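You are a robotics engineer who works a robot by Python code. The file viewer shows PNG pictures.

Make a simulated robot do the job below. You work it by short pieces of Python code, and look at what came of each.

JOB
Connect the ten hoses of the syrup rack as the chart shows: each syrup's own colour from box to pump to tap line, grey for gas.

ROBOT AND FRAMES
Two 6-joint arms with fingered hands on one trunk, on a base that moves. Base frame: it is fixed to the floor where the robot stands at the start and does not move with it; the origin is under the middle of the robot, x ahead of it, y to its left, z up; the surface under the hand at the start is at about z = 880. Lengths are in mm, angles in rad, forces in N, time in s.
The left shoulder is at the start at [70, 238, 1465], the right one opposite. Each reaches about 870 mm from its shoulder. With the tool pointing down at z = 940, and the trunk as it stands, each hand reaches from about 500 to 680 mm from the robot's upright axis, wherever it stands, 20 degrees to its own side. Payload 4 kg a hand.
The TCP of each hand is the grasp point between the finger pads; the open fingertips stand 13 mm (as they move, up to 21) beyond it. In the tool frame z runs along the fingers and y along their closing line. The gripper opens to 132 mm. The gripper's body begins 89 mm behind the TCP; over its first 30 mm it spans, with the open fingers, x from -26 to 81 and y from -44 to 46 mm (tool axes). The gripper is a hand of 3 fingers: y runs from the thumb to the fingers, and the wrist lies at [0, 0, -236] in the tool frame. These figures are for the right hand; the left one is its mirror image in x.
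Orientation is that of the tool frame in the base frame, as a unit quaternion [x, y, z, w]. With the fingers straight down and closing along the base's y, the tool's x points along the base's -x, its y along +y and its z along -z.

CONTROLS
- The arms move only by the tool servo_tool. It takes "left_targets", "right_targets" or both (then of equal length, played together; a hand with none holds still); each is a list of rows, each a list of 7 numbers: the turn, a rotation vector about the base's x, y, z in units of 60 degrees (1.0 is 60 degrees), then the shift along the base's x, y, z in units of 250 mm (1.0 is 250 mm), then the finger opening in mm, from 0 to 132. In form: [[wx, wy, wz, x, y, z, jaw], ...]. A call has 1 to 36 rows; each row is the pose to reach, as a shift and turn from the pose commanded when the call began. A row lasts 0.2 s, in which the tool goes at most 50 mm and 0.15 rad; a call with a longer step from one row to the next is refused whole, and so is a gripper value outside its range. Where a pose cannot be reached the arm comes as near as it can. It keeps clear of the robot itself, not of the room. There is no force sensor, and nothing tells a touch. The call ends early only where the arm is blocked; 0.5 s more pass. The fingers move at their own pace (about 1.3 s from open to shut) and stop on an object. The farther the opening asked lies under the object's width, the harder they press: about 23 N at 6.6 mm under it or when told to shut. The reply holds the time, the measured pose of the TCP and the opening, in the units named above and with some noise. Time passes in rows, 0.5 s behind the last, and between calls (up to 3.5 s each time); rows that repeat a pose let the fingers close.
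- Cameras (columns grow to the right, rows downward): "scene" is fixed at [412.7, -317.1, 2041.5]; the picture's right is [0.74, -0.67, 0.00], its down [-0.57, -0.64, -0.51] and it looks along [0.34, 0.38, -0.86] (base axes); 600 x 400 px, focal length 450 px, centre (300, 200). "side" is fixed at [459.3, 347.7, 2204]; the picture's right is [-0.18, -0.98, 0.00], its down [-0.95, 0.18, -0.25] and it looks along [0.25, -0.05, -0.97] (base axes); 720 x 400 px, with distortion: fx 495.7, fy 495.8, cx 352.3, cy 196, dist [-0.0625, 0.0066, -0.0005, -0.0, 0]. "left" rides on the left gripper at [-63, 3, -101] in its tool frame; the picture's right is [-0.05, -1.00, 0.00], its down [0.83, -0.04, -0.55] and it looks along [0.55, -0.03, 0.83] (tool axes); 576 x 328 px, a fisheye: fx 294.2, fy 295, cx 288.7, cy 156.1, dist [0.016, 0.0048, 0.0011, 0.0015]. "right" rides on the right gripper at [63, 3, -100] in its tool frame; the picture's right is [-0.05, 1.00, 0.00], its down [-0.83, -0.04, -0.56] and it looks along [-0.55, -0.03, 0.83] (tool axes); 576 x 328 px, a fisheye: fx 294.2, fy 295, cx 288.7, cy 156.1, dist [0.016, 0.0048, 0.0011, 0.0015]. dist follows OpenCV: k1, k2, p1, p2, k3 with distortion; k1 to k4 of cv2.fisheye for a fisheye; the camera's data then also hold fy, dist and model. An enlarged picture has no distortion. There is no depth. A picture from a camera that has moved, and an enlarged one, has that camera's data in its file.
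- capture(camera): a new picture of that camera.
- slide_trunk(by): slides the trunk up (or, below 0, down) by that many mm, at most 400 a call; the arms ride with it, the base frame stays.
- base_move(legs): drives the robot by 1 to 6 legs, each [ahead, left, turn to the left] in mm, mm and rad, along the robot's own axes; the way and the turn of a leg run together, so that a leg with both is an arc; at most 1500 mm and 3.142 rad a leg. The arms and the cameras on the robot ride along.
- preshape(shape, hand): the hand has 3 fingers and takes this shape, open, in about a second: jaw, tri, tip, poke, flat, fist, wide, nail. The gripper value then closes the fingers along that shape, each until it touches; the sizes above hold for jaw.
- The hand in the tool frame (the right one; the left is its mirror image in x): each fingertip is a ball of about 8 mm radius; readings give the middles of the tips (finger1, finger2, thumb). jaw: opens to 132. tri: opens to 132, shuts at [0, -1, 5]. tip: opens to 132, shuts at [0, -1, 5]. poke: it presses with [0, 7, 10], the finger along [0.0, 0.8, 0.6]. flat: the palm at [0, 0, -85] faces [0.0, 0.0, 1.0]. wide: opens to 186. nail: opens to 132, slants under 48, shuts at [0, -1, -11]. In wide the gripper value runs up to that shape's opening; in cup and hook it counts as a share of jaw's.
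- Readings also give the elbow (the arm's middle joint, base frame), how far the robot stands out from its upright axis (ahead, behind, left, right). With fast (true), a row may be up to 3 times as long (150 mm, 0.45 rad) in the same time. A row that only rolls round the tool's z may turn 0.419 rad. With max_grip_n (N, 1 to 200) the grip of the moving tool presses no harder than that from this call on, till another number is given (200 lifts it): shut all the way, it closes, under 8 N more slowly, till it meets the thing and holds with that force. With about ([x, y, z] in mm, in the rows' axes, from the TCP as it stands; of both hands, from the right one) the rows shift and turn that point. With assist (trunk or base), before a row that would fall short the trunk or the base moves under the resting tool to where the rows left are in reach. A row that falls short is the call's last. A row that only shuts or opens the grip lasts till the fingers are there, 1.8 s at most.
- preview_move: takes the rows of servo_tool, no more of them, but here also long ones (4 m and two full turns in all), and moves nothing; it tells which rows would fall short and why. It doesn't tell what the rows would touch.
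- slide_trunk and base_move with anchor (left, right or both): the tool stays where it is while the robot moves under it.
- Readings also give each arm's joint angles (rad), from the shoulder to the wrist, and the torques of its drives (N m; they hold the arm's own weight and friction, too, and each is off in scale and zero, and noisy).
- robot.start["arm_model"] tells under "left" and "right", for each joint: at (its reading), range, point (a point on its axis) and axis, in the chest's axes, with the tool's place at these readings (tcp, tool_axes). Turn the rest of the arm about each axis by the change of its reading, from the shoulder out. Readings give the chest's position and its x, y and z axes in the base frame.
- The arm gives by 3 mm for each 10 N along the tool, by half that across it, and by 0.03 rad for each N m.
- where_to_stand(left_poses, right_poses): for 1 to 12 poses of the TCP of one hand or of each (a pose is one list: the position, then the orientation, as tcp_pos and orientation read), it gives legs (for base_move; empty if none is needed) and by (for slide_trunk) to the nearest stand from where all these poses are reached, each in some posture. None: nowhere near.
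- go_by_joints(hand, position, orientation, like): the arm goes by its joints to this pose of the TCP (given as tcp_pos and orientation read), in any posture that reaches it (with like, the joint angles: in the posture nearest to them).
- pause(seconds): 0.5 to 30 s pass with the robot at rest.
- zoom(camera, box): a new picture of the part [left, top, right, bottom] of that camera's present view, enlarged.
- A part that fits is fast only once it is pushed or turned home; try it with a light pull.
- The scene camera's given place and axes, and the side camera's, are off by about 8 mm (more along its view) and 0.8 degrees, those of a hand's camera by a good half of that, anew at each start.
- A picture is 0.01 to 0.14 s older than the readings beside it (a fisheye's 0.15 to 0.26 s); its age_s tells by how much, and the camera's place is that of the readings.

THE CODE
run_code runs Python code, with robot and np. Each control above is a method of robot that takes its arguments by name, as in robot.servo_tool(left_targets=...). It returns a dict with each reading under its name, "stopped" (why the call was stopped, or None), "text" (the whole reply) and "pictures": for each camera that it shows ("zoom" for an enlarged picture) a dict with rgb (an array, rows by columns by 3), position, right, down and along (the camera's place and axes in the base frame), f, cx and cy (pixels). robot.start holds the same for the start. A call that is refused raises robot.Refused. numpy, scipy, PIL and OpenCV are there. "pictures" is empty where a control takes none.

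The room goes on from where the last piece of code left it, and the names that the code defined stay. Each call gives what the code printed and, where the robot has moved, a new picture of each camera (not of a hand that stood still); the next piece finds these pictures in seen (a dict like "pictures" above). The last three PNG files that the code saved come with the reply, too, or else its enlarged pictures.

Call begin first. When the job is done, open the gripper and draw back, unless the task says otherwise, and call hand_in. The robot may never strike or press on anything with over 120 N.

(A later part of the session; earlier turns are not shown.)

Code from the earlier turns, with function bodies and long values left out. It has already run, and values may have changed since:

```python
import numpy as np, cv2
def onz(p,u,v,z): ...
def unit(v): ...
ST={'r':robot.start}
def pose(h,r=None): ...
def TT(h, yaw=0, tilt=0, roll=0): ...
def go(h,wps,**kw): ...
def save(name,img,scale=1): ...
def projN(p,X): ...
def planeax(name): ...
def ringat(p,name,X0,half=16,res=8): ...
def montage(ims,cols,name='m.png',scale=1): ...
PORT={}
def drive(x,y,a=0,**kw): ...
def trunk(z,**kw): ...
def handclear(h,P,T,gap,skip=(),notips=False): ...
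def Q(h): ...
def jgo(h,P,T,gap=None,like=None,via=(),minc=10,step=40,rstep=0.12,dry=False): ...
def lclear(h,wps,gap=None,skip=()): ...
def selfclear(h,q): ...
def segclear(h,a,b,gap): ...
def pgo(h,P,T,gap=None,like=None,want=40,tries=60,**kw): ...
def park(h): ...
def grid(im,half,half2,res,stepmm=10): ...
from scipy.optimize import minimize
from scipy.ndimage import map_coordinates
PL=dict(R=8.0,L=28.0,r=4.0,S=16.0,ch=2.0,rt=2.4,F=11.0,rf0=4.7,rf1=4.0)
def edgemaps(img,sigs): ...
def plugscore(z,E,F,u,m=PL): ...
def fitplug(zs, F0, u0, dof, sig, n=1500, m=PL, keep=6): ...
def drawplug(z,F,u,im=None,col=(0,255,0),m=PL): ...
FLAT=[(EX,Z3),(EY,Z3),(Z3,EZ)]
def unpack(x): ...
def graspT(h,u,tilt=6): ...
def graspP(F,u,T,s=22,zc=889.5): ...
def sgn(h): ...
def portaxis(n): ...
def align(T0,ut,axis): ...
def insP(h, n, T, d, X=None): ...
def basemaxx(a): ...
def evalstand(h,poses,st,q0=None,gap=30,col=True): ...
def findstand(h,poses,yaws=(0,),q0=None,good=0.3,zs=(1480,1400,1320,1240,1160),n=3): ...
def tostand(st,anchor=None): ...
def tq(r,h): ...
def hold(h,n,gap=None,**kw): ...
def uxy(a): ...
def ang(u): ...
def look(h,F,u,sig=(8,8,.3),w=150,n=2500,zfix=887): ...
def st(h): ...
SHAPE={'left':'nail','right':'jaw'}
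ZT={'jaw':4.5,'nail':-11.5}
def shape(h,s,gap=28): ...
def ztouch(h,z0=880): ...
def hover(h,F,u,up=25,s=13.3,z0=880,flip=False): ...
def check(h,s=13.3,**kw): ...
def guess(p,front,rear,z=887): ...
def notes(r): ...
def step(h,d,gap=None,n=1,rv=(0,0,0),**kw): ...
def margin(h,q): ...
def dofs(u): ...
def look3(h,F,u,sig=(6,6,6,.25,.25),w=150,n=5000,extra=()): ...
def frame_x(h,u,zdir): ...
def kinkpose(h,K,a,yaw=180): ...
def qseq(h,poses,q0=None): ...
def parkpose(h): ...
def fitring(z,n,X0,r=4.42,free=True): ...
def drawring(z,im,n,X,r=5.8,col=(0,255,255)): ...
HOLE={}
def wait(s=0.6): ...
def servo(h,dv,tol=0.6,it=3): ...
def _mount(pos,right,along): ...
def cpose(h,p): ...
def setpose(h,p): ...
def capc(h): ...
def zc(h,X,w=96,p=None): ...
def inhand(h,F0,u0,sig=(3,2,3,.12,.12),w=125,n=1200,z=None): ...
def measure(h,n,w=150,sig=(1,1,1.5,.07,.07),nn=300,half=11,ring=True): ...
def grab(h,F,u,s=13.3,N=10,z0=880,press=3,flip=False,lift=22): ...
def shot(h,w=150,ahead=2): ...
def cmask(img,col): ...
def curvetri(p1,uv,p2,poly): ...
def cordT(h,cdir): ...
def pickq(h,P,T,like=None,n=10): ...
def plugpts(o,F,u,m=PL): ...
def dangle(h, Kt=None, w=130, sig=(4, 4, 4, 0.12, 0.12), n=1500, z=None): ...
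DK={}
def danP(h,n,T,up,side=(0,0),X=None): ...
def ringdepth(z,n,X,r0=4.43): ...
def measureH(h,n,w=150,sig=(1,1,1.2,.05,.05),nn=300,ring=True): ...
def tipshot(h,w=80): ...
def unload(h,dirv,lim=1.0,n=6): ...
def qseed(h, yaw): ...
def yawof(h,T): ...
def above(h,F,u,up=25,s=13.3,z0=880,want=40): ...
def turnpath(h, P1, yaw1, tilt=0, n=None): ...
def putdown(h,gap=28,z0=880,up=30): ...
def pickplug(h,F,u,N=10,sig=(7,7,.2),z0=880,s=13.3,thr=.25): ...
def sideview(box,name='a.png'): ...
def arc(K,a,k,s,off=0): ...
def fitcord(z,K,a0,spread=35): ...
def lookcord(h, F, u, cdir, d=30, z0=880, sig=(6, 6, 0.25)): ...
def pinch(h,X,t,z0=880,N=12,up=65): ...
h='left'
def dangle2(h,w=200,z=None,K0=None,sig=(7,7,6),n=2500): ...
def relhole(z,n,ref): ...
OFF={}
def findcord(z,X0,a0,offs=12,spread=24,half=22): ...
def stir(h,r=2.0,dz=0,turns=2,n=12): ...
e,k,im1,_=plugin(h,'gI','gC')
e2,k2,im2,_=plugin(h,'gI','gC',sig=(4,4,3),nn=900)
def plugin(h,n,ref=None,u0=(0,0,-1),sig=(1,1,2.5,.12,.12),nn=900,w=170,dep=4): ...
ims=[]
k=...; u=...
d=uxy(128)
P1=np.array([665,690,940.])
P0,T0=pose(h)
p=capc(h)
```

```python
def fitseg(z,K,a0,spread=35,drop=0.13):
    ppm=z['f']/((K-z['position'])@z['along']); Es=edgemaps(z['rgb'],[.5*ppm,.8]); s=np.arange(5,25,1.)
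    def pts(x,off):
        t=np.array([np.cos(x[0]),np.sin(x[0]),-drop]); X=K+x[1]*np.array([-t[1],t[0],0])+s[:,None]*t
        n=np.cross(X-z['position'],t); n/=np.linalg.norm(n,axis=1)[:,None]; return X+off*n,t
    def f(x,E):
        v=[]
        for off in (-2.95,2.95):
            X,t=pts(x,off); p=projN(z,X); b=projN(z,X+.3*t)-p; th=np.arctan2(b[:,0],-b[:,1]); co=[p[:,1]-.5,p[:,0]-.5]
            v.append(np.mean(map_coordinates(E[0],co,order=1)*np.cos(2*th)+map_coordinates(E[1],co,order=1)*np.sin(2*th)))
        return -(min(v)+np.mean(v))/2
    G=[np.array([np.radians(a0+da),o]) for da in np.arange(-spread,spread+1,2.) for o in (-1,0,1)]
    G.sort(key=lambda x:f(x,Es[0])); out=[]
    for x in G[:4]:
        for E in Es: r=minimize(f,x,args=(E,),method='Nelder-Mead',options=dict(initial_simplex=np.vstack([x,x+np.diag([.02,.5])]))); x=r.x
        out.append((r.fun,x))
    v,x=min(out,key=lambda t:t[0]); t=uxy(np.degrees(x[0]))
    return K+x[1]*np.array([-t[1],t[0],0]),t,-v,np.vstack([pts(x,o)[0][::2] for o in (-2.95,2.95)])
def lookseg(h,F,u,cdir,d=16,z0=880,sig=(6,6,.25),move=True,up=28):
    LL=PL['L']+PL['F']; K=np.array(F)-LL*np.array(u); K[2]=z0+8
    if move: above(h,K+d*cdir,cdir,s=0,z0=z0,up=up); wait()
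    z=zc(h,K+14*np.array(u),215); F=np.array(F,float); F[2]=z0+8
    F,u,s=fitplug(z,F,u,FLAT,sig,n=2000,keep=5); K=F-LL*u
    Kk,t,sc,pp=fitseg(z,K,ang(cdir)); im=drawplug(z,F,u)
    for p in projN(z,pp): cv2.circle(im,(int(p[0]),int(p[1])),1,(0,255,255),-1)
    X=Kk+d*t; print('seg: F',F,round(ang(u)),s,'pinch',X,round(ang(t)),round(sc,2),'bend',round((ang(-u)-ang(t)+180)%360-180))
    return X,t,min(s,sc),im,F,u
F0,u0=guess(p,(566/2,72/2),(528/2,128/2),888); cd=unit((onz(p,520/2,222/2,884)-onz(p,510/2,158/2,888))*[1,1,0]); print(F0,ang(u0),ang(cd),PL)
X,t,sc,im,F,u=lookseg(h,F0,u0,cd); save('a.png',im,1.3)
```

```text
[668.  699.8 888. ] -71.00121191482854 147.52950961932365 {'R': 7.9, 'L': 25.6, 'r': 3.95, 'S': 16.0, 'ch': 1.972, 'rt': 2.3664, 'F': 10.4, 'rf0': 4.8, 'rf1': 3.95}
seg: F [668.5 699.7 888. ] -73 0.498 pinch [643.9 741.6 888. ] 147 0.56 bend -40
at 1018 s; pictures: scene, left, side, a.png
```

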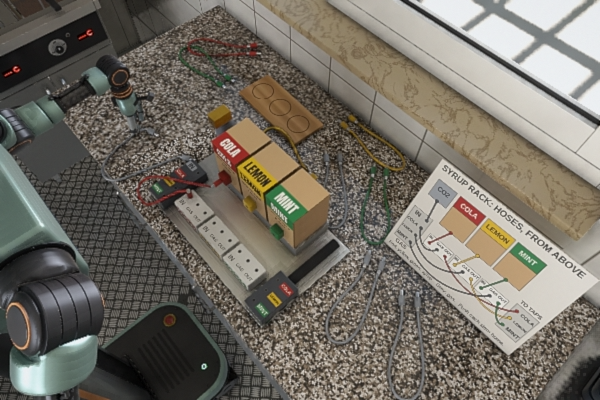

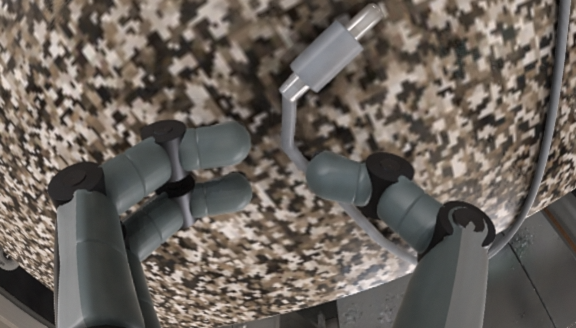

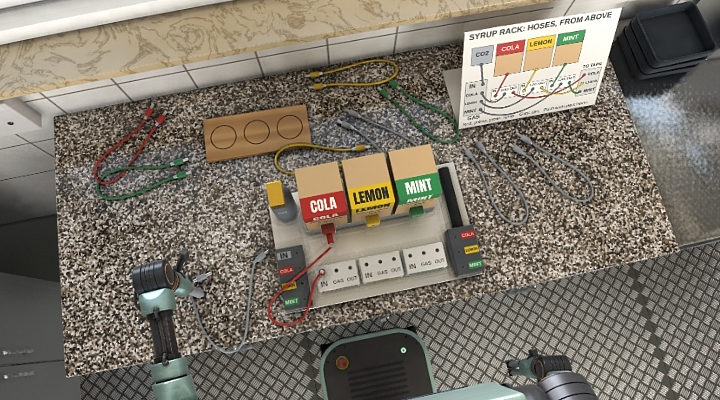

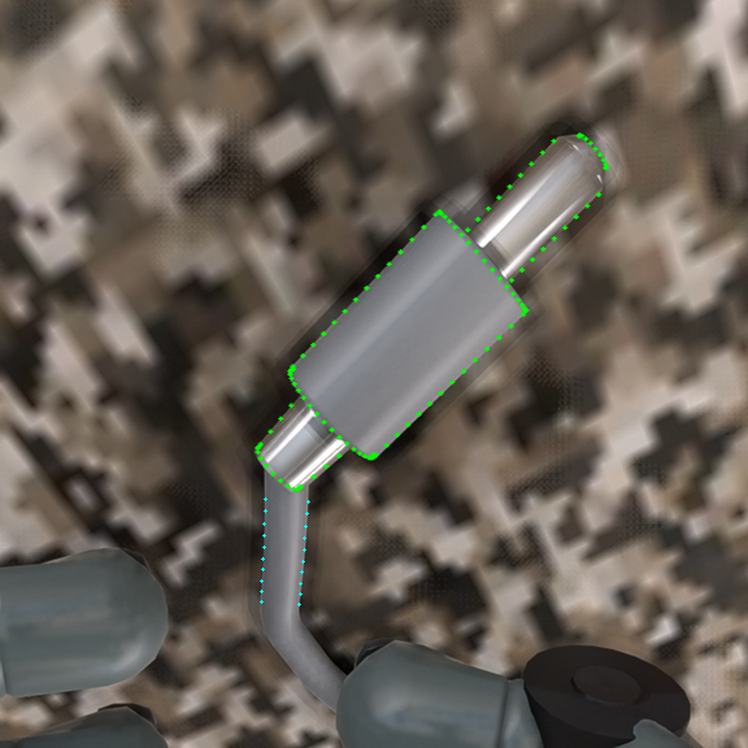

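```python
def pinch2(h,X,t,z0=880,N=15,up=55):
    grab(h,X,t,s=0,N=N,lift=22,z0=z0,press=3.5); step(h,[0,0,up],n=5); wait(1.5)
    DK[h]=np.array([-16*sgn(h),-3,ZT[SHAPE[h]]-1])
    return dangle2(h,sig=(4,4,4),n=1200,w=170)
tip,u,s,im,z=pinch2(h,X+0.5*t,t)
save('a.png',im,1.3); print(ST['r']['left_fingertips'])
```

```text
grab: down [643.7 739.5 877. ] want [643.4 741.9 877. ] gap 0.4 0.0 [[-11.9, 7.0, -11.3], [11.8, 5.7, -10.4], [-0.5, -11.9, -11.8]]
dangle K [-14.2  -3.1 -11.8] tip [653.2 731.8 911.3] lean [-2.4  1.9] 0.135 | if upright [654.7 730.3 910.6] 0.125
[[-11.9, 7.0, -11.3], [11.8, 5.7, -10.4], [-0.5, -11.9, -11.8]]
at 1026 s; pictures: scene, left, side, a.png
```

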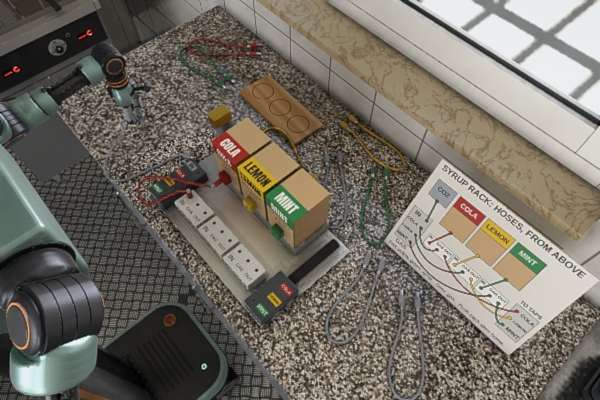

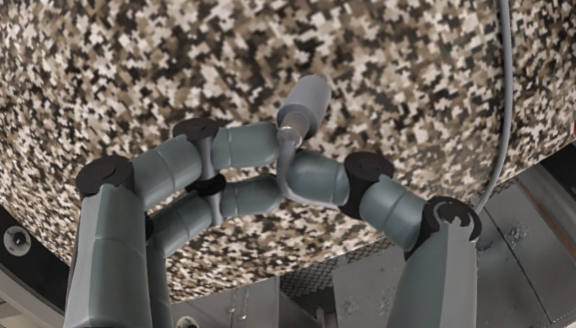

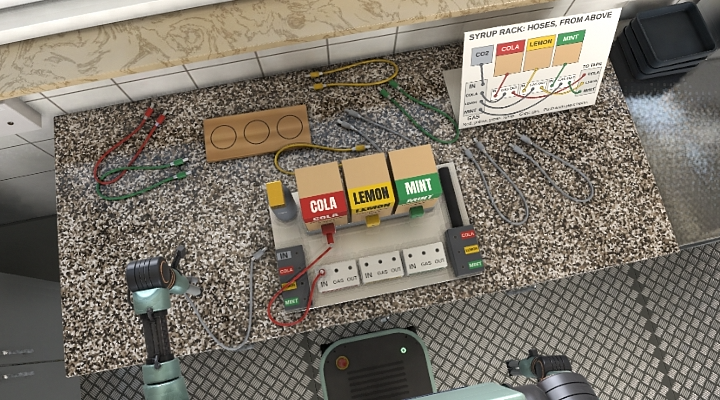

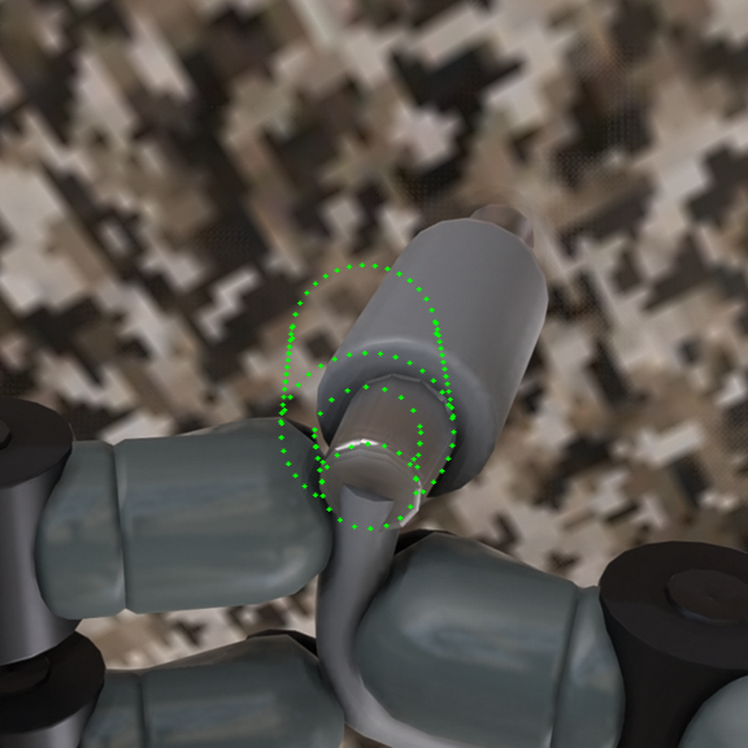

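```python
def hangfit(h,K0=None,u0=None,sig=(2.5,2.5,2.5,.25,.25),n=3000,z=None,w=170):
    P,T=pose(h); Kt=DK[h] if K0 is None else np.array(K0,float); LL=PL['L']+PL['F']
    z=z or zc(h,P+T@Kt-[0,0,18],w); P,T=z['tool']; u0=np.array([0,0,-1.]) if u0 is None else unit(u0)
    # turns about the ferrule's top
    d=[(a+np.cross(b,22*u0),b) for a,b in dofs(u0)]
    F,u,s=fitplug(z,P+T@Kt+LL*u0,u0,d,sig,n=n,keep=8)
    DK[h]=T.T@(F-LL*u-P); tip=F+PL['S']*u; DU[h]=T.T@u
    print('hang K',DK[h],'u tool',DU[h].round(3).tolist(),'tip',tip,'lean',np.degrees(np.arcsin(u[:2])),s)
    return tip,u,s,drawplug(z,F,u),z
DU={}
tip,u,s,im,z=hangfit(h,z=z); save('a.png',im,1.3)
```

```text
hang K [-16.8  -2.8 -16.8] u tool [-0.099, -0.289, 0.952] tip [653.8 713.6 918.7] lean [ -4.3 -17.1] 0.322
at 1026 s; pictures: a.png
```

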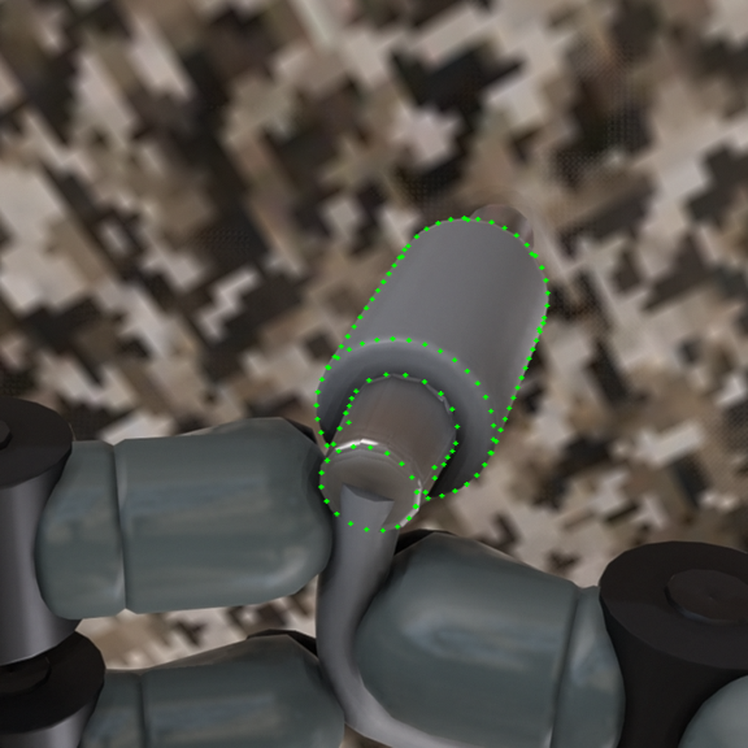

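```python
def hangT(h,yaw,extra=1.08,ut=None):
    ut=DU[h] if ut is None else ut
    g=unit(np.array([ut[0]*extra,ut[1]*extra,ut[2]])); return align(TT(h,yaw,0),g,np.array([0,0,-1.]))
for yaw in (70,85,100,115,130):
    T=hangT(h,yaw); P=danP(h,'gI',T,-12)
    print(yaw,P,handclear(h,P,T,0,notips=True),[(bx,by,round(evalstand(h,[(P+[0,0,40],T),(P,T)],[bx,by,0,1480],qseed(h,yaw))[0],2)) for bx,by in ((200,130),(150,130),(100,130),(150,60))])
```

```text
70 [689.9 463.6 958.2] (13.0, 'boxes', [-12.0, 45.0, -38.0]) [(200, 130, np.float64(0.44)), (150, 130, np.float64(0.39)), (100, 130, np.float64(0.34)), (150, 60, np.float64(0.55))]
85 [685.6 466.6 958.2] (20.5, 'gas', [-0.0, -20.0, -10.0]) [(200, 130, np.float64(0.39)), (150, 130, np.float64(0.34)), (100, 130, np.float64(0.31)), (150, 60, np.float64(0.52))]
100 [680.7 468.4 958.2] (20.5, 'gas', [-0.0, -20.0, -10.0]) [(200, 130, np.float64(0.33)), (150, 130, np.float64(0.3)), (100, 130, np.float64(0.27)), (150, 60, np.float64(0.47))]
115 [675.5 468.8 958.2] (18.1, 'boxes', [-63.0, 3.0, -105.0]) [(200, 130, np.float64(0.28)), (150, 130, np.float64(0.25)), (100, 130, np.float64(0.23)), (150, 60, np.float64(0.43))]
130 [670.4 467.9 958.2] (3.0, 'boxes', [-63.0, 3.0, -105.0]) [(200, 130, np.float64(0.23)), (150, 130, np.float64(0.21)), (100, 130, np.float64(0.2)), (150, 60, np.float64(0.39))]
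at 1026 s; pictures: none, as the robot has not moved
```

```python
T=hangT(h,100); P=danP(h,'gI',T,10,side=(-20,0))
trunk(1480)
go(h,[([655,690,1025],T)],step=25,rstep=.08)
drive(190,90,0)
go(h,[(P+[0,0,25],T),(P,T)],step=15); wait(1.5)
tip,u,s,im,z=hangfit(h,sig=(2,2,2,.08,.08),n=800)
Xa,sa,ra,_=ringat(z,'gI',PORT['gI'],11); Xf,rf,sf=fitring(z,'gI',Xa); drawring(z,im,'gI',Xf); print(Xf,rf,sf,Xf-tip)
save('a.png',im); print(ST['r']['left_fingertips'])
```

```text
base [192.0, 94.1, 0.008] None
hang K [-17.6  -3.  -17.4] u tool [-0.088, -0.32, 0.943] tip [655.9 452.1 941.5] lean [-0.9  0.8] 0.469
[677.2 449.  931.3] 4.737967467131583 0.6495556951016298 [ 21.4  -3.1 -10.2]
[[-11.9, 7.0, -11.3], [11.8, 5.7, -10.4], [-0.5, -11.9, -11.8]]
at 1038 s; pictures: scene, right, left, side, a.png
```

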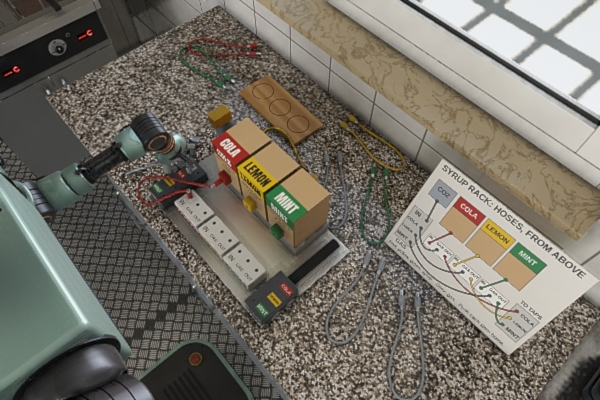

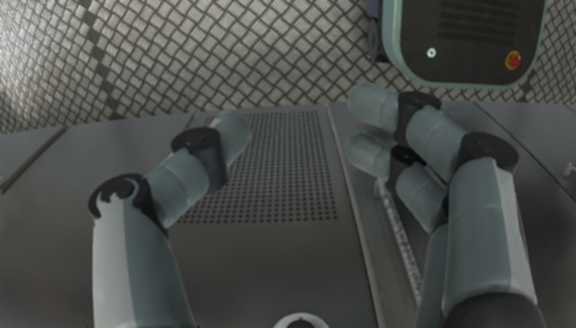

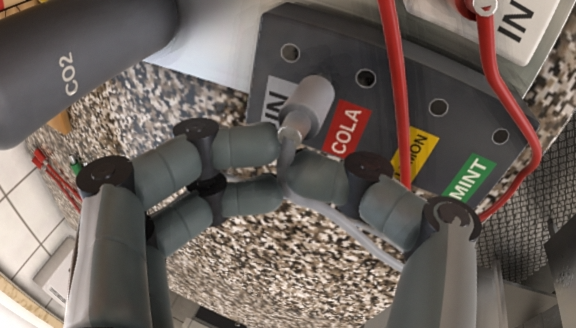

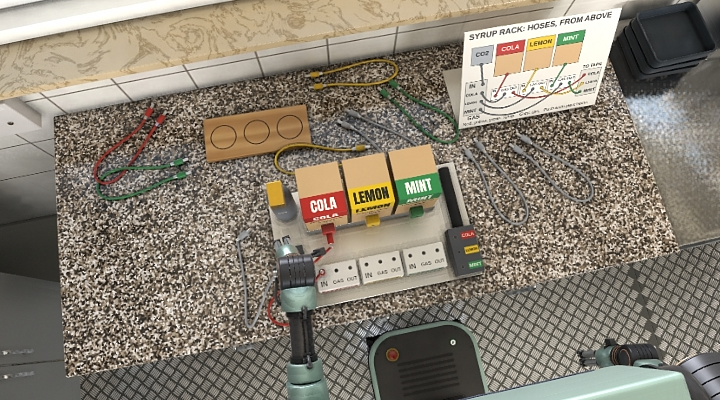

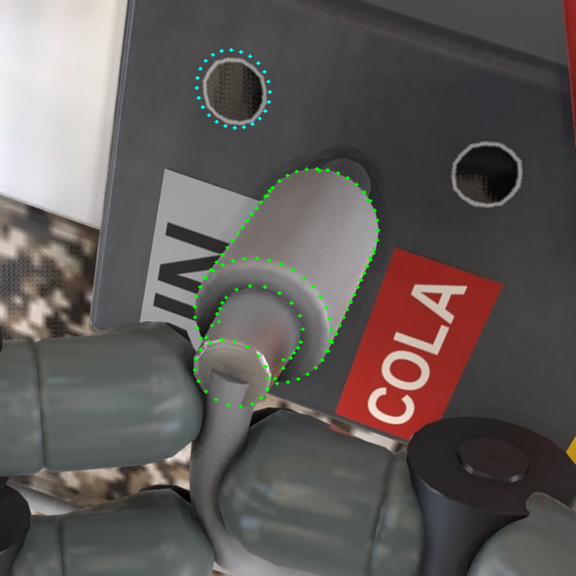

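```python
Xa,_,_,_=ringat(z,'gC',PORT['gC'],9); OFF[('gI','gC')]=Xf-fitring(z,'gC',Xa)[0]; print(OFF)
step(h,Xf-tip+[0,0,4],n=8); wait(1.0)
def hangrel(h,n,ref,sig=(1.5,1.5,1.5,.06,.06),nn=400):
    P,T=pose(h); tip,u,s,im,z=hangfit(h,u0=T@DU[h],sig=sig,n=nn); Hh,sf=relhole(z,n,ref); drawring(z,im,n,Hh,r=4.45)
    print('   hole-tip',Hh-tip,'ring',round(sf,2)); return Hh-tip,u,s,im
e,u,s,im1=hangrel(h,'gI','gC')
step(h,[e[0],e[1],0],n=2); step(h,[0,0,e[2]-4],n=6); wait(.5)
e,u,s,im2=hangrel(h,'gI','gC')
montage([im1,im2],2,'a.png'); print(ST['r']['left_fingertips'],tq(ST['r'],h))
```

```text
{('gI', 'gC'): array([40. , -0.1,  0.4])}
hang K [-17.4  -2.9 -17. ] u tool [-0.104, -0.317, 0.943] tip [679.5 447.  935.4] lean [-0.4 -0.2] 0.424
   hole-tip [ 1.   2.4 -4.1] ring 0.0
hang K [-16.5  -2.6 -18.5] u tool [-0.113, -0.302, 0.947] tip [678.4 450.5 929.3] lean [ 0.4 -0.6] 0.454
   hole-tip [ 4.  -4.1  2. ] ring 0.0
[[-11.9, 7.0, -11.3], [11.8, 5.7, -10.4], [-0.5, -11.9, -11.8]] [6.6, 5.0, 0.1, 4.9, -0.0, 0.1, 0.0]
at 1045 s; pictures: scene, left, side, a.png
```

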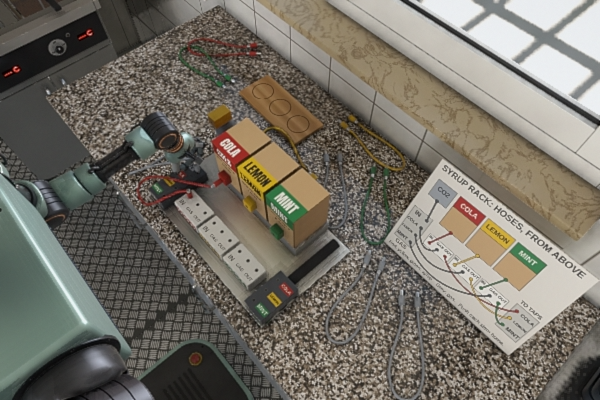

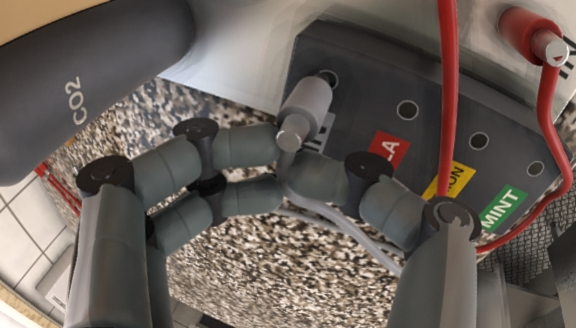

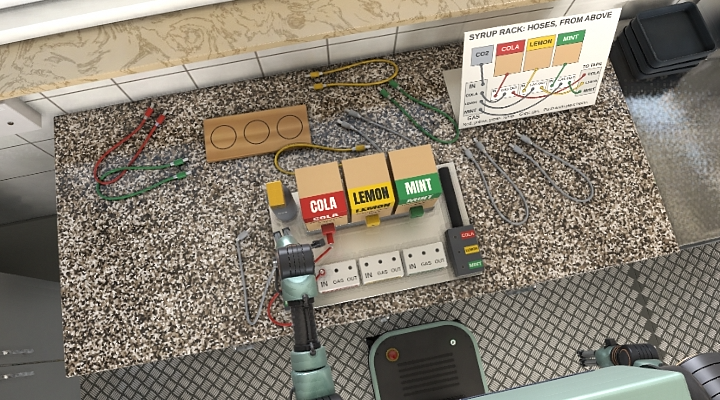

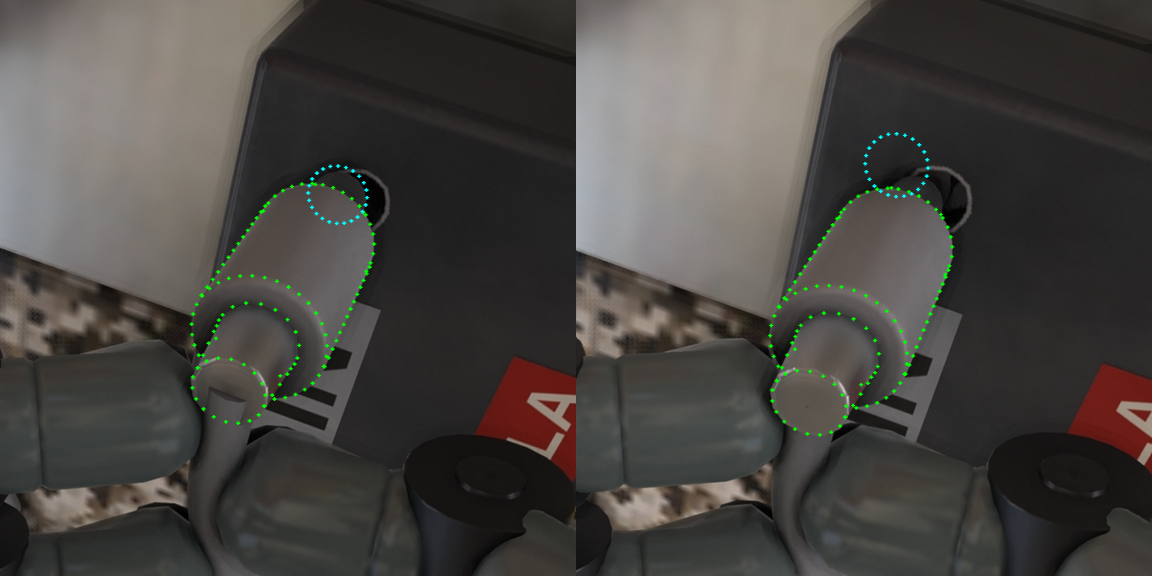

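```python
def occl(o,X,F,u,m=PL,pad=0.8):
    # is X hidden (or nearly) by the plug, seen from o
    hid=np.zeros(len(X),bool); D=X-o; D/=np.linalg.norm(D,axis=1)[:,None]
    for s0,s1,r in ((-m['L'],0,m['R']),(0,m['S']-2,m['r']),(-m['L']-m['F'],-m['L'],4.5)):
        for s in np.linspace(s0,s1,12):
            c=F+s*u; tt=((c-o)@u)/(D@u); Y=o+D*tt[:,None]
            hid|=(np.linalg.norm(Y-c,axis=1)<r+pad)&(tt<np.linalg.norm(X-o,axis=1)+.5)
    return hid
def holefit(z,n,X0,plug=None,rad=4.5):
    e1,e2=planeax(n); ppm=z['f']/((X0-z['position'])@z['along']); Es=edgemaps(z['rgb'],[.3*ppm,0.7]); a=np.linspace(0,2*np.pi,60,endpoint=False)
    D=np.cos(a)[:,None]*e1+np.sin(a)[:,None]*e2; Tn=-np.sin(a)[:,None]*e1+np.cos(a)[:,None]*e2
    def f(x,E,w=None):
        C=X0+x[0]*e1+x[1]*e2; v=0
        if w is None: w=np.ones(60) if plug is None else (~occl(z['position'],C+4.55*D,*plug))*1.
        for r in (4.38,4.75):
            X=C+r*D; p=projN(z,X); b=projN(z,X+.3*Tn)-p; th=np.arctan2(b[:,0],-b[:,1]); co=[p[:,1]-.5,p[:,0]-.5]
            v+=(w*(map_coordinates(E[0],co,order=1)*np.cos(2*th)+map_coordinates(E[1],co,order=1)*np.sin(2*th))).sum()/(w.sum()+10)
        return -v/2
    G=[np.array([i,j]) for i in np.arange(-rad,rad+.1,.5) for j in np.arange(-rad,rad+.1,.5) if np.hypot(i,j)<=rad]
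    G.sort(key=lambda x:f(x,Es[0])); out=[]
    for x in G[:3]:
        C=X0+x[0]*e1+x[1]*e2; w=np.ones(60) if plug is None else (~occl(z['position'],C+4.55*D,*plug))*1.
        for E in Es: s=minimize(f,x,args=(E,w),method='Nelder-Mead',options=dict(initial_simplex=np.vstack([x,x+np.diag([.2,.2])]))); x=s.x
        out.append((s.fun,x,w.mean()))
    v,x,vis=min(out,key=lambda t:t[0]); return X0+x[0]*e1+x[1]*e2,-v,vis
def hangrel(h,n,sig=(1.5,1.5,1.5,.06,.06),nn=400):
    P,T=pose(h); tip,u,s,im,z=hangfit(h,u0=T@DU[h],sig=sig,n=nn); Hh,sf,vis=holefit(z,n,HOLE.get(n,PORT[n]),(tip-16*u,u)); drawring(z,im,n,Hh,r=5.3)
    print('   hole-tip',Hh-tip,'ring',round(sf,2),'seen',round(vis,2)); return Hh-tip,u,min(s,sf),im
HOLE['gI']=np.array([677.5,448.7,931.3])
step(h,[0,0,6],n=3); wait(1)
e,u,s,im1=hangrel(h,'gI'); save('a.png',im1)
```

```text
hang K [-17.3  -2.9 -17.2] u tool [-0.109, -0.312, 0.944] tip [677.6 450.4 933.8] lean [-0.2 -0.4] 0.417
   hole-tip [-1.3 -0.3 -2.5] ring 0.42 seen 0.53
at 1047 s; pictures: scene, left, side, a.png
```

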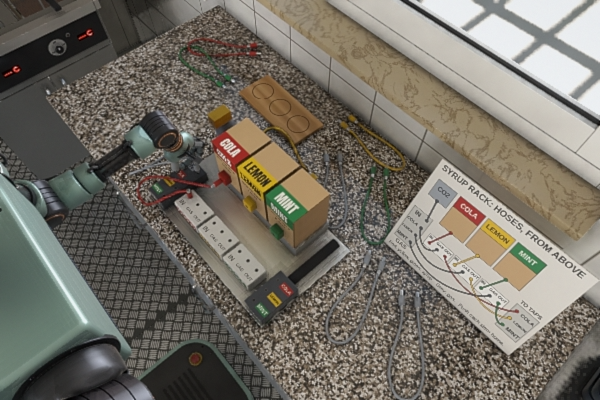

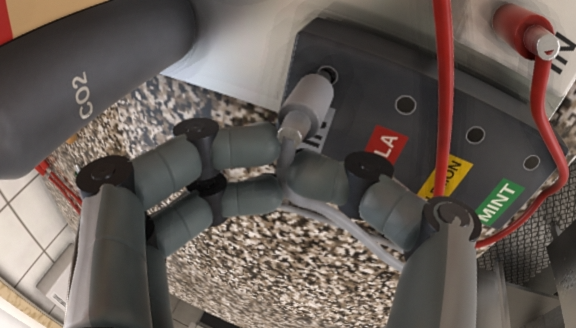

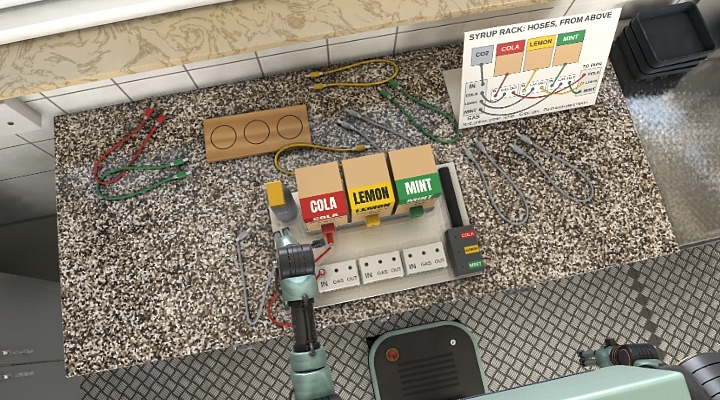

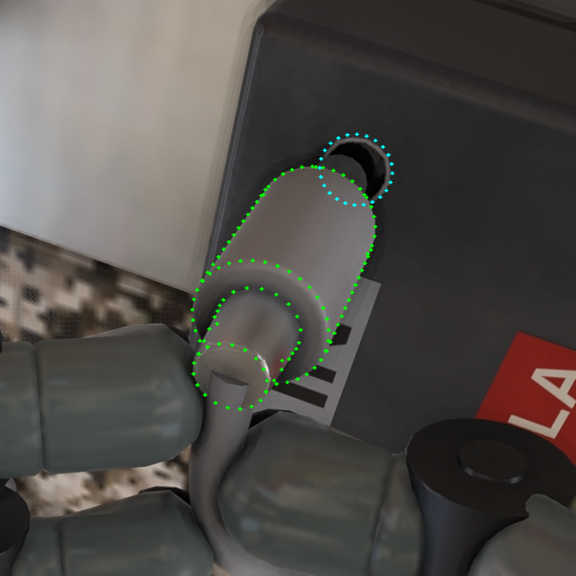

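```python
step(h,[e[0],e[1],0],n=2); step(h,[0,0,-6],n=5); wait(.5); print(tq(ST['r'],h))
e,u,s,im1=hangrel(h,'gI')
step(h,[0,0,-3],n=3,max_grip_n=20); wait(.5); print(tq(ST['r'],h),ST['r']['left_fingertips'])
e,u,s,im2=hangrel(h,'gI')
montage([im1,im2],2,'a.png')
```

```text
[7.5, 4.9, 0.2, 5.8, -0.0, 0.2, 0.0]
hang K [-17.7  -2.7 -18.2] u tool [-0.092, -0.34, 0.936] tip [676.7 447.9 928.3] lean [-2.   0.3] 0.432
   hole-tip [-0.  0.  3.] ring 0.32 seen 0.28
[7.1, 5.0, 0.3, 4.9, -0.0, 0.2, 0.0] [[-11.9, 7.0, -11.3], [11.8, 5.7, -10.4], [-0.5, -11.9, -11.8]]
hang K [-17.4  -2.6 -18.8] u tool [-0.099, -0.332, 0.938] tip [676.2 448.4 927.3] lean [-1.5 -0.2] 0.457
   hole-tip [0.1 0.  4. ] ring 0.34 seen 0.33
at 1051 s; pictures: scene, left, side, a.png
```

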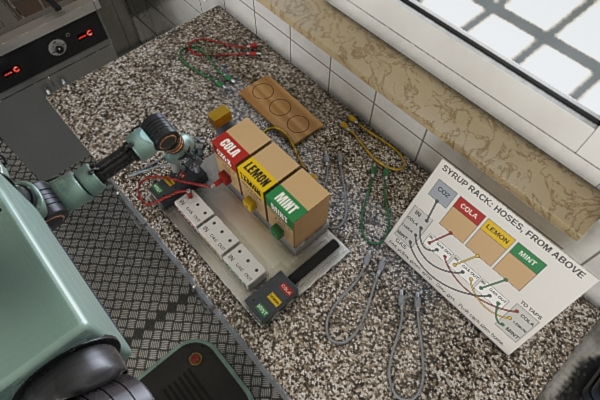

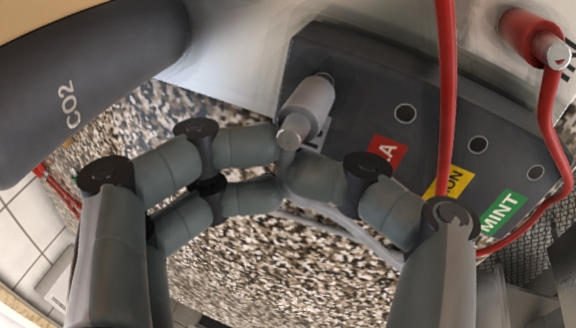

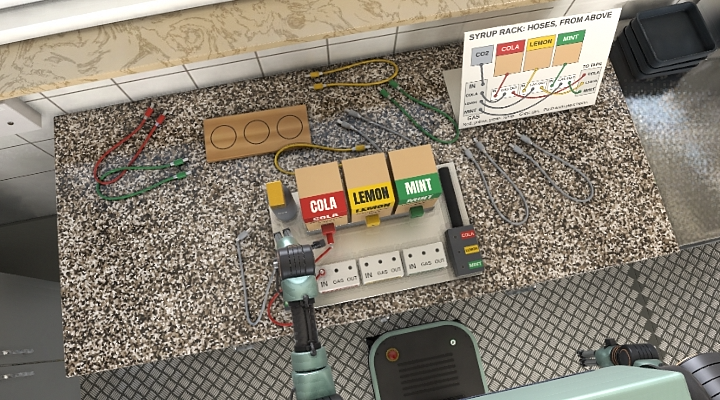

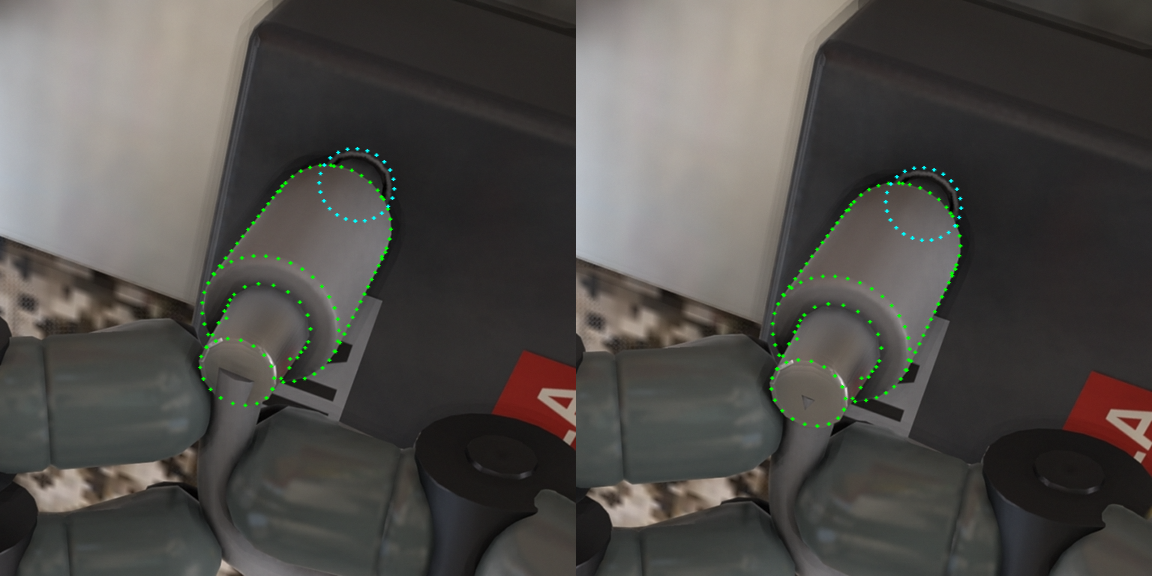

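```python
ims=[]; H0=None
def hangin(h,n,sig=(1.5,1.5,1.5,.06,.06),nn=400):
    P,T=pose(h); tip,u,s,im,z=hangfit(h,u0=T@DU[h],sig=sig,n=nn); print('   depth %.1f'%(PORT[n][2]-tip[2]),'tq',tq(ST['r'],h),ST['r'][h+'_fingertips']); return PORT[n][2]-tip[2],u,s,im
for i in range(4):
    step(h,[u[0]*35,u[1]*35,-3.5],n=3); wait(.5)
    d,u,s,im=hangin(h,'gI'); ims.append(im[100:520,100:480])
    if s<.25 or np.linalg.norm(u[:2])>.1 or d>11: break
montage(ims,4,'a.png')
```

```text
hang K [-16.6  -2.6 -19.8] u tool [-0.106, -0.291, 0.951] tip [677.1 447.8 925.3] lean [ 1.1 -0.1] 0.43
   depth 6.0 tq [6.2, 4.6, 0.1, 4.6, 0.0, 0.0, -0.1] [[-11.9, 7.0, -11.3], [11.8, 5.7, -10.4], [0.2, -9.5, -13.1]]
hang K [-16.8  -2.5 -20.1] u tool [-0.105, -0.299, 0.949] tip [676.3 448.8 921.5] lean [ 0.6 -0. ] 0.469
   depth 9.9 tq [6.2, 4.1, 0.4, 4.5, 0.0, -0.0, -0.0] [[-11.9, 7.0, -11.3], [11.8, 5.7, -10.4], [0.2, -9.8, -11.5]]
hang K [-16.8  -1.4 -21.7] u tool [-0.102, -0.312, 0.945] tip [676.3 449.5 920.9] lean [-0.1  0. ] 0.45
   depth 10.4 tq [5.0, 4.0, 0.2, 3.8, 0.2, -0.2, -0.0] [[-12.2, 7.7, -11.2], [11.9, 6.4, -10.4], [0.0, -11.7, -12.7]]
hang K [-16.2  -1.4 -23.2] u tool [-0.104, -0.326, 0.94] tip [676.9 448.4 921.2] lean [-0.8 -0.3] 0.444
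   depth 10.2 tq [4.8, 3.4, 0.1, 3.1, 0.2, -0.3, -0.1] [[-12.1, 6.6, -10.6], [11.9, 6.4, -10.4], [0.0, -11.7, -12.7]]
at 1057 s; pictures: scene, left, side, a.png
```

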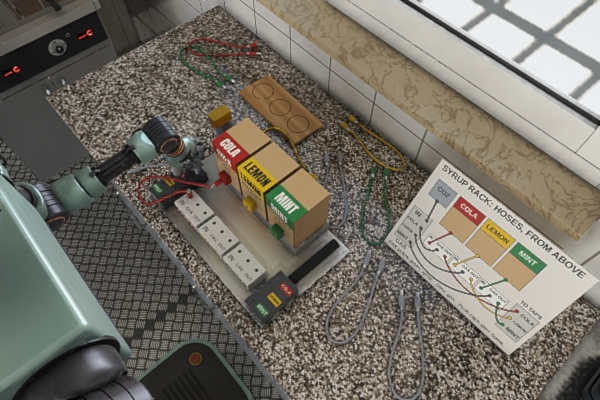

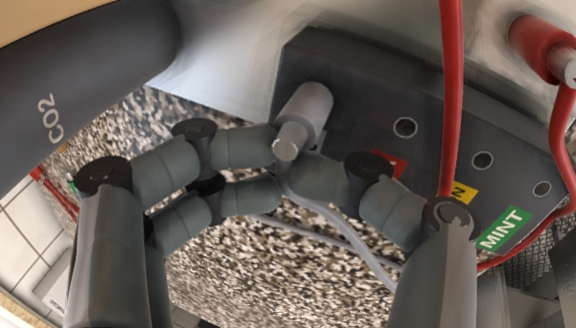

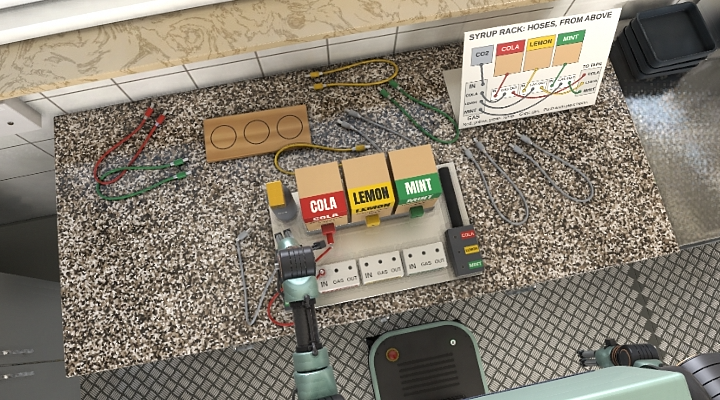

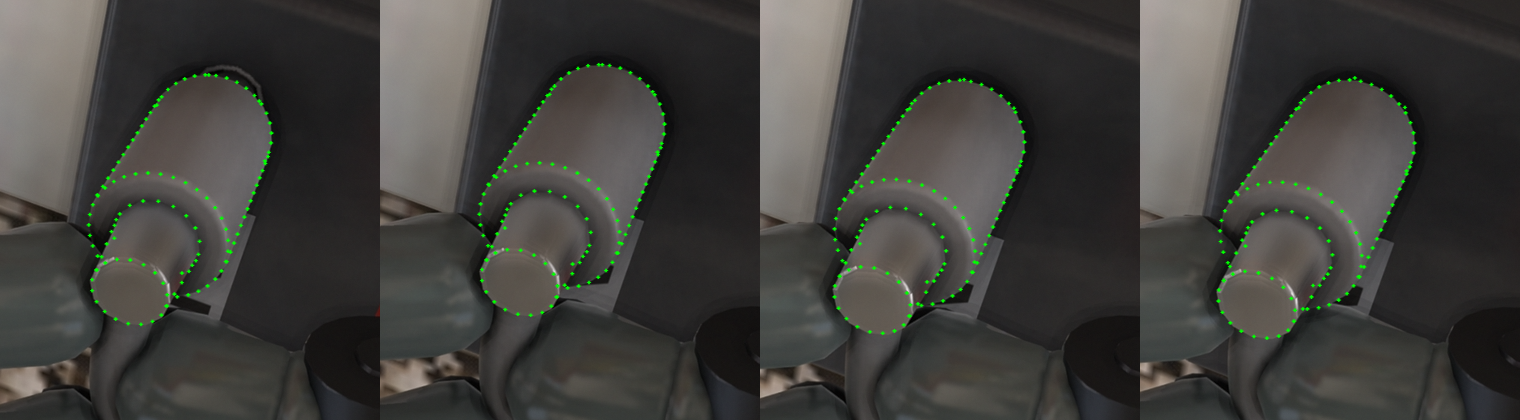

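```python
ims=[]
for i in range(4):
    step(h,[u[0]*20,u[1]*20,-4],n=3); wait(.5)
    d,u,s,im=hangin(h,'gI'); ims.append(im[100:520,100:480])
    if s<.25 or np.linalg.norm(u[:2])>.08 or tq(ST['r'],h)[3]<-1.5: break
montage(ims,4,'a.png')
```

```text
hang K [-15.2  -1.9 -25.9] u tool [-0.123, -0.307, 0.944] tip [677.6 448.  919.8] lean [ 0.5 -1.3] 0.438
   depth 11.5 tq [3.9, 3.2, 0.2, 2.3, 0.3, -0.5, -0.1] [[-12.1, 7.0, -12.2], [11.7, 6.1, -10.7], [-0.3, -8.5, -12.3]]
hang K [-14.3  -1.6 -28.5] u tool [-0.116, -0.293, 0.949] tip [676.3 448.5 920.6] lean [ 1.4 -0.7] 0.434
   depth 10.7 tq [2.7, 2.4, 0.4, 2.3, 0.5, -0.8, -0.1] [[-12.1, 7.0, -12.2], [11.7, 6.1, -10.7], [-0.3, -8.5, -12.3]]
hang K [-13.3  -0.5 -31.4] u tool [-0.129, -0.324, 0.937] tip [676.6 448.9 918.7] lean [-0.3 -1.8] 0.43
   depth 12.7 tq [2.1, 2.2, -0.0, 1.0, 0.6, -0.9, -0.1] [[-12.1, 7.0, -12.2], [12.4, 6.3, -11.7], [-0.7, -7.1, -13.7]]
hang K [-13.    0.4 -33.4] u tool [-0.122, -0.328, 0.937] tip [676.7 449.1 917.2] lean [-0.6 -1.3] 0.485
   depth 14.2 tq [2.5, 1.9, 0.4, 1.8, 0.6, -0.9, -0.1] [[-12.1, 7.7, -11.1], [12.4, 6.3, -11.7], [-0.7, -7.1, -13.7]]
at 1064 s; pictures: scene, left, side, a.png
```

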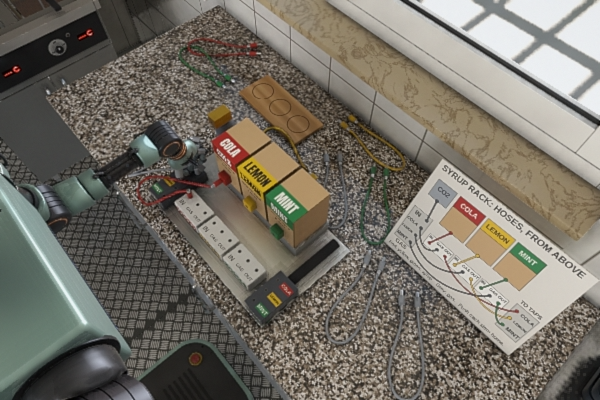

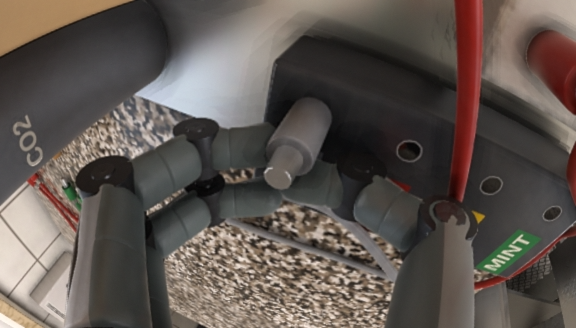

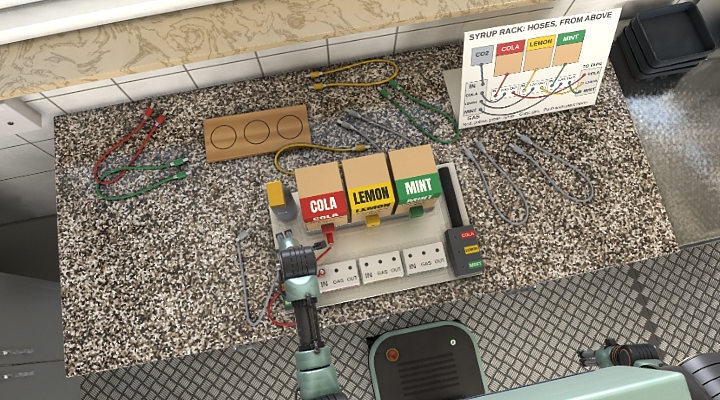

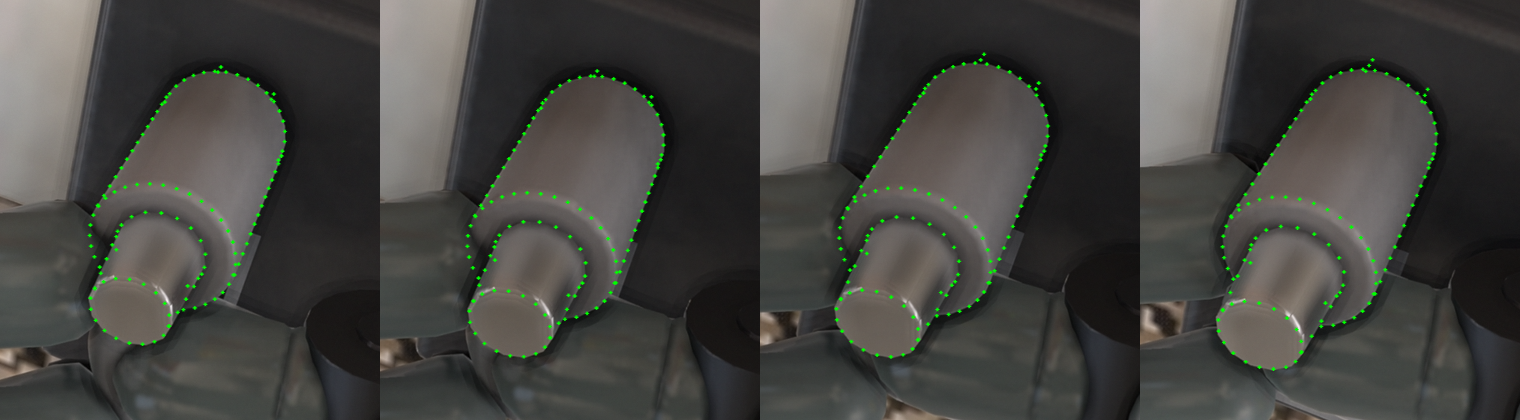

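```python
step(h,[0,0,7],n=3); print(tq(ST['r'],h))
hold(h,3,gap=26); step(h,[0,0,50],n=6)
T=TT(h,85,0); go(h,[(PORT['gI']+[0,22,75],T)],step=15); wait()
z=zc(h,PORT['gI']+[0,0,20],150)
F,u,s=fitplug(z,PORT['gI']+[0,0,1.5],[0,0,-1],dofs(np.array([0,0,-1.])),(1.5,1.5,2,.04,.04),n=600); print(F,u,s); save('a.png',drawplug(z,F,u))
```

```text
[5.6, 4.0, 0.4, 5.4, 0.2, -0.3, 0.0]
[676.8 449.1 934. ] [ 0. -0. -1.] 0.457
at 1070 s; pictures: scene, left, side, a.png
```

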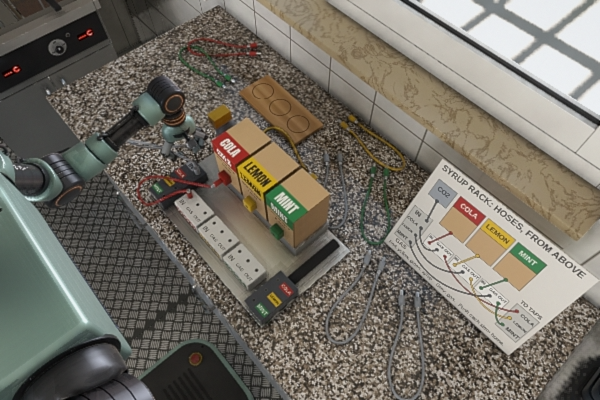

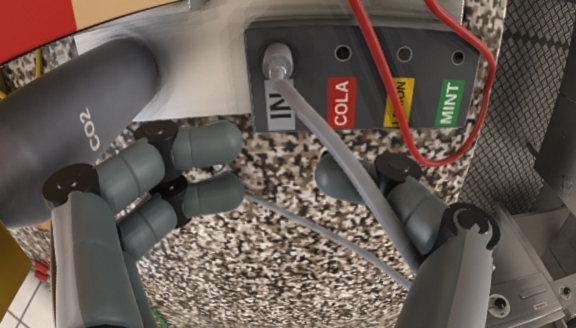

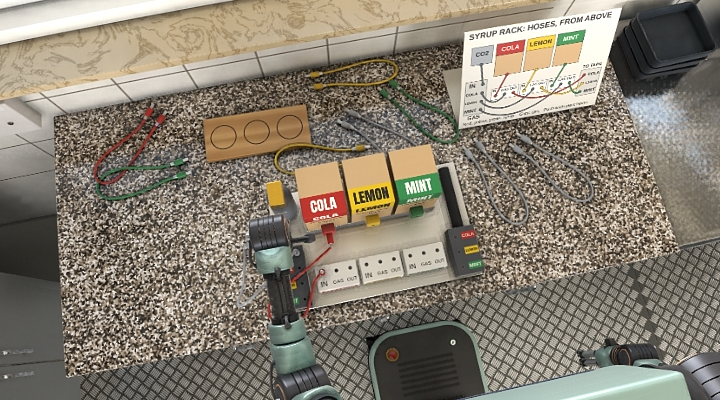

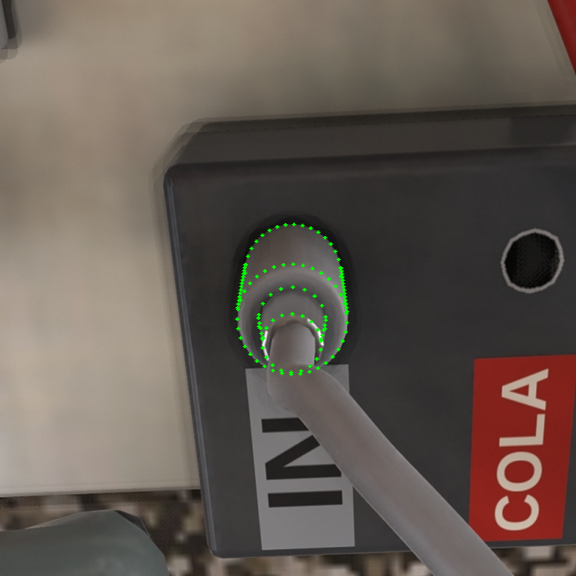

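```python
step(h,[-10,-10,-8],n=3,gap=70); hold(h,3,gap=70); step(h,[-15,-10,0],n=3); wait(1)
p=capc(h); save('a.png',p['rgb'],1.5)
```

```text
at 1075 s; pictures: scene, left, side, a.png
```

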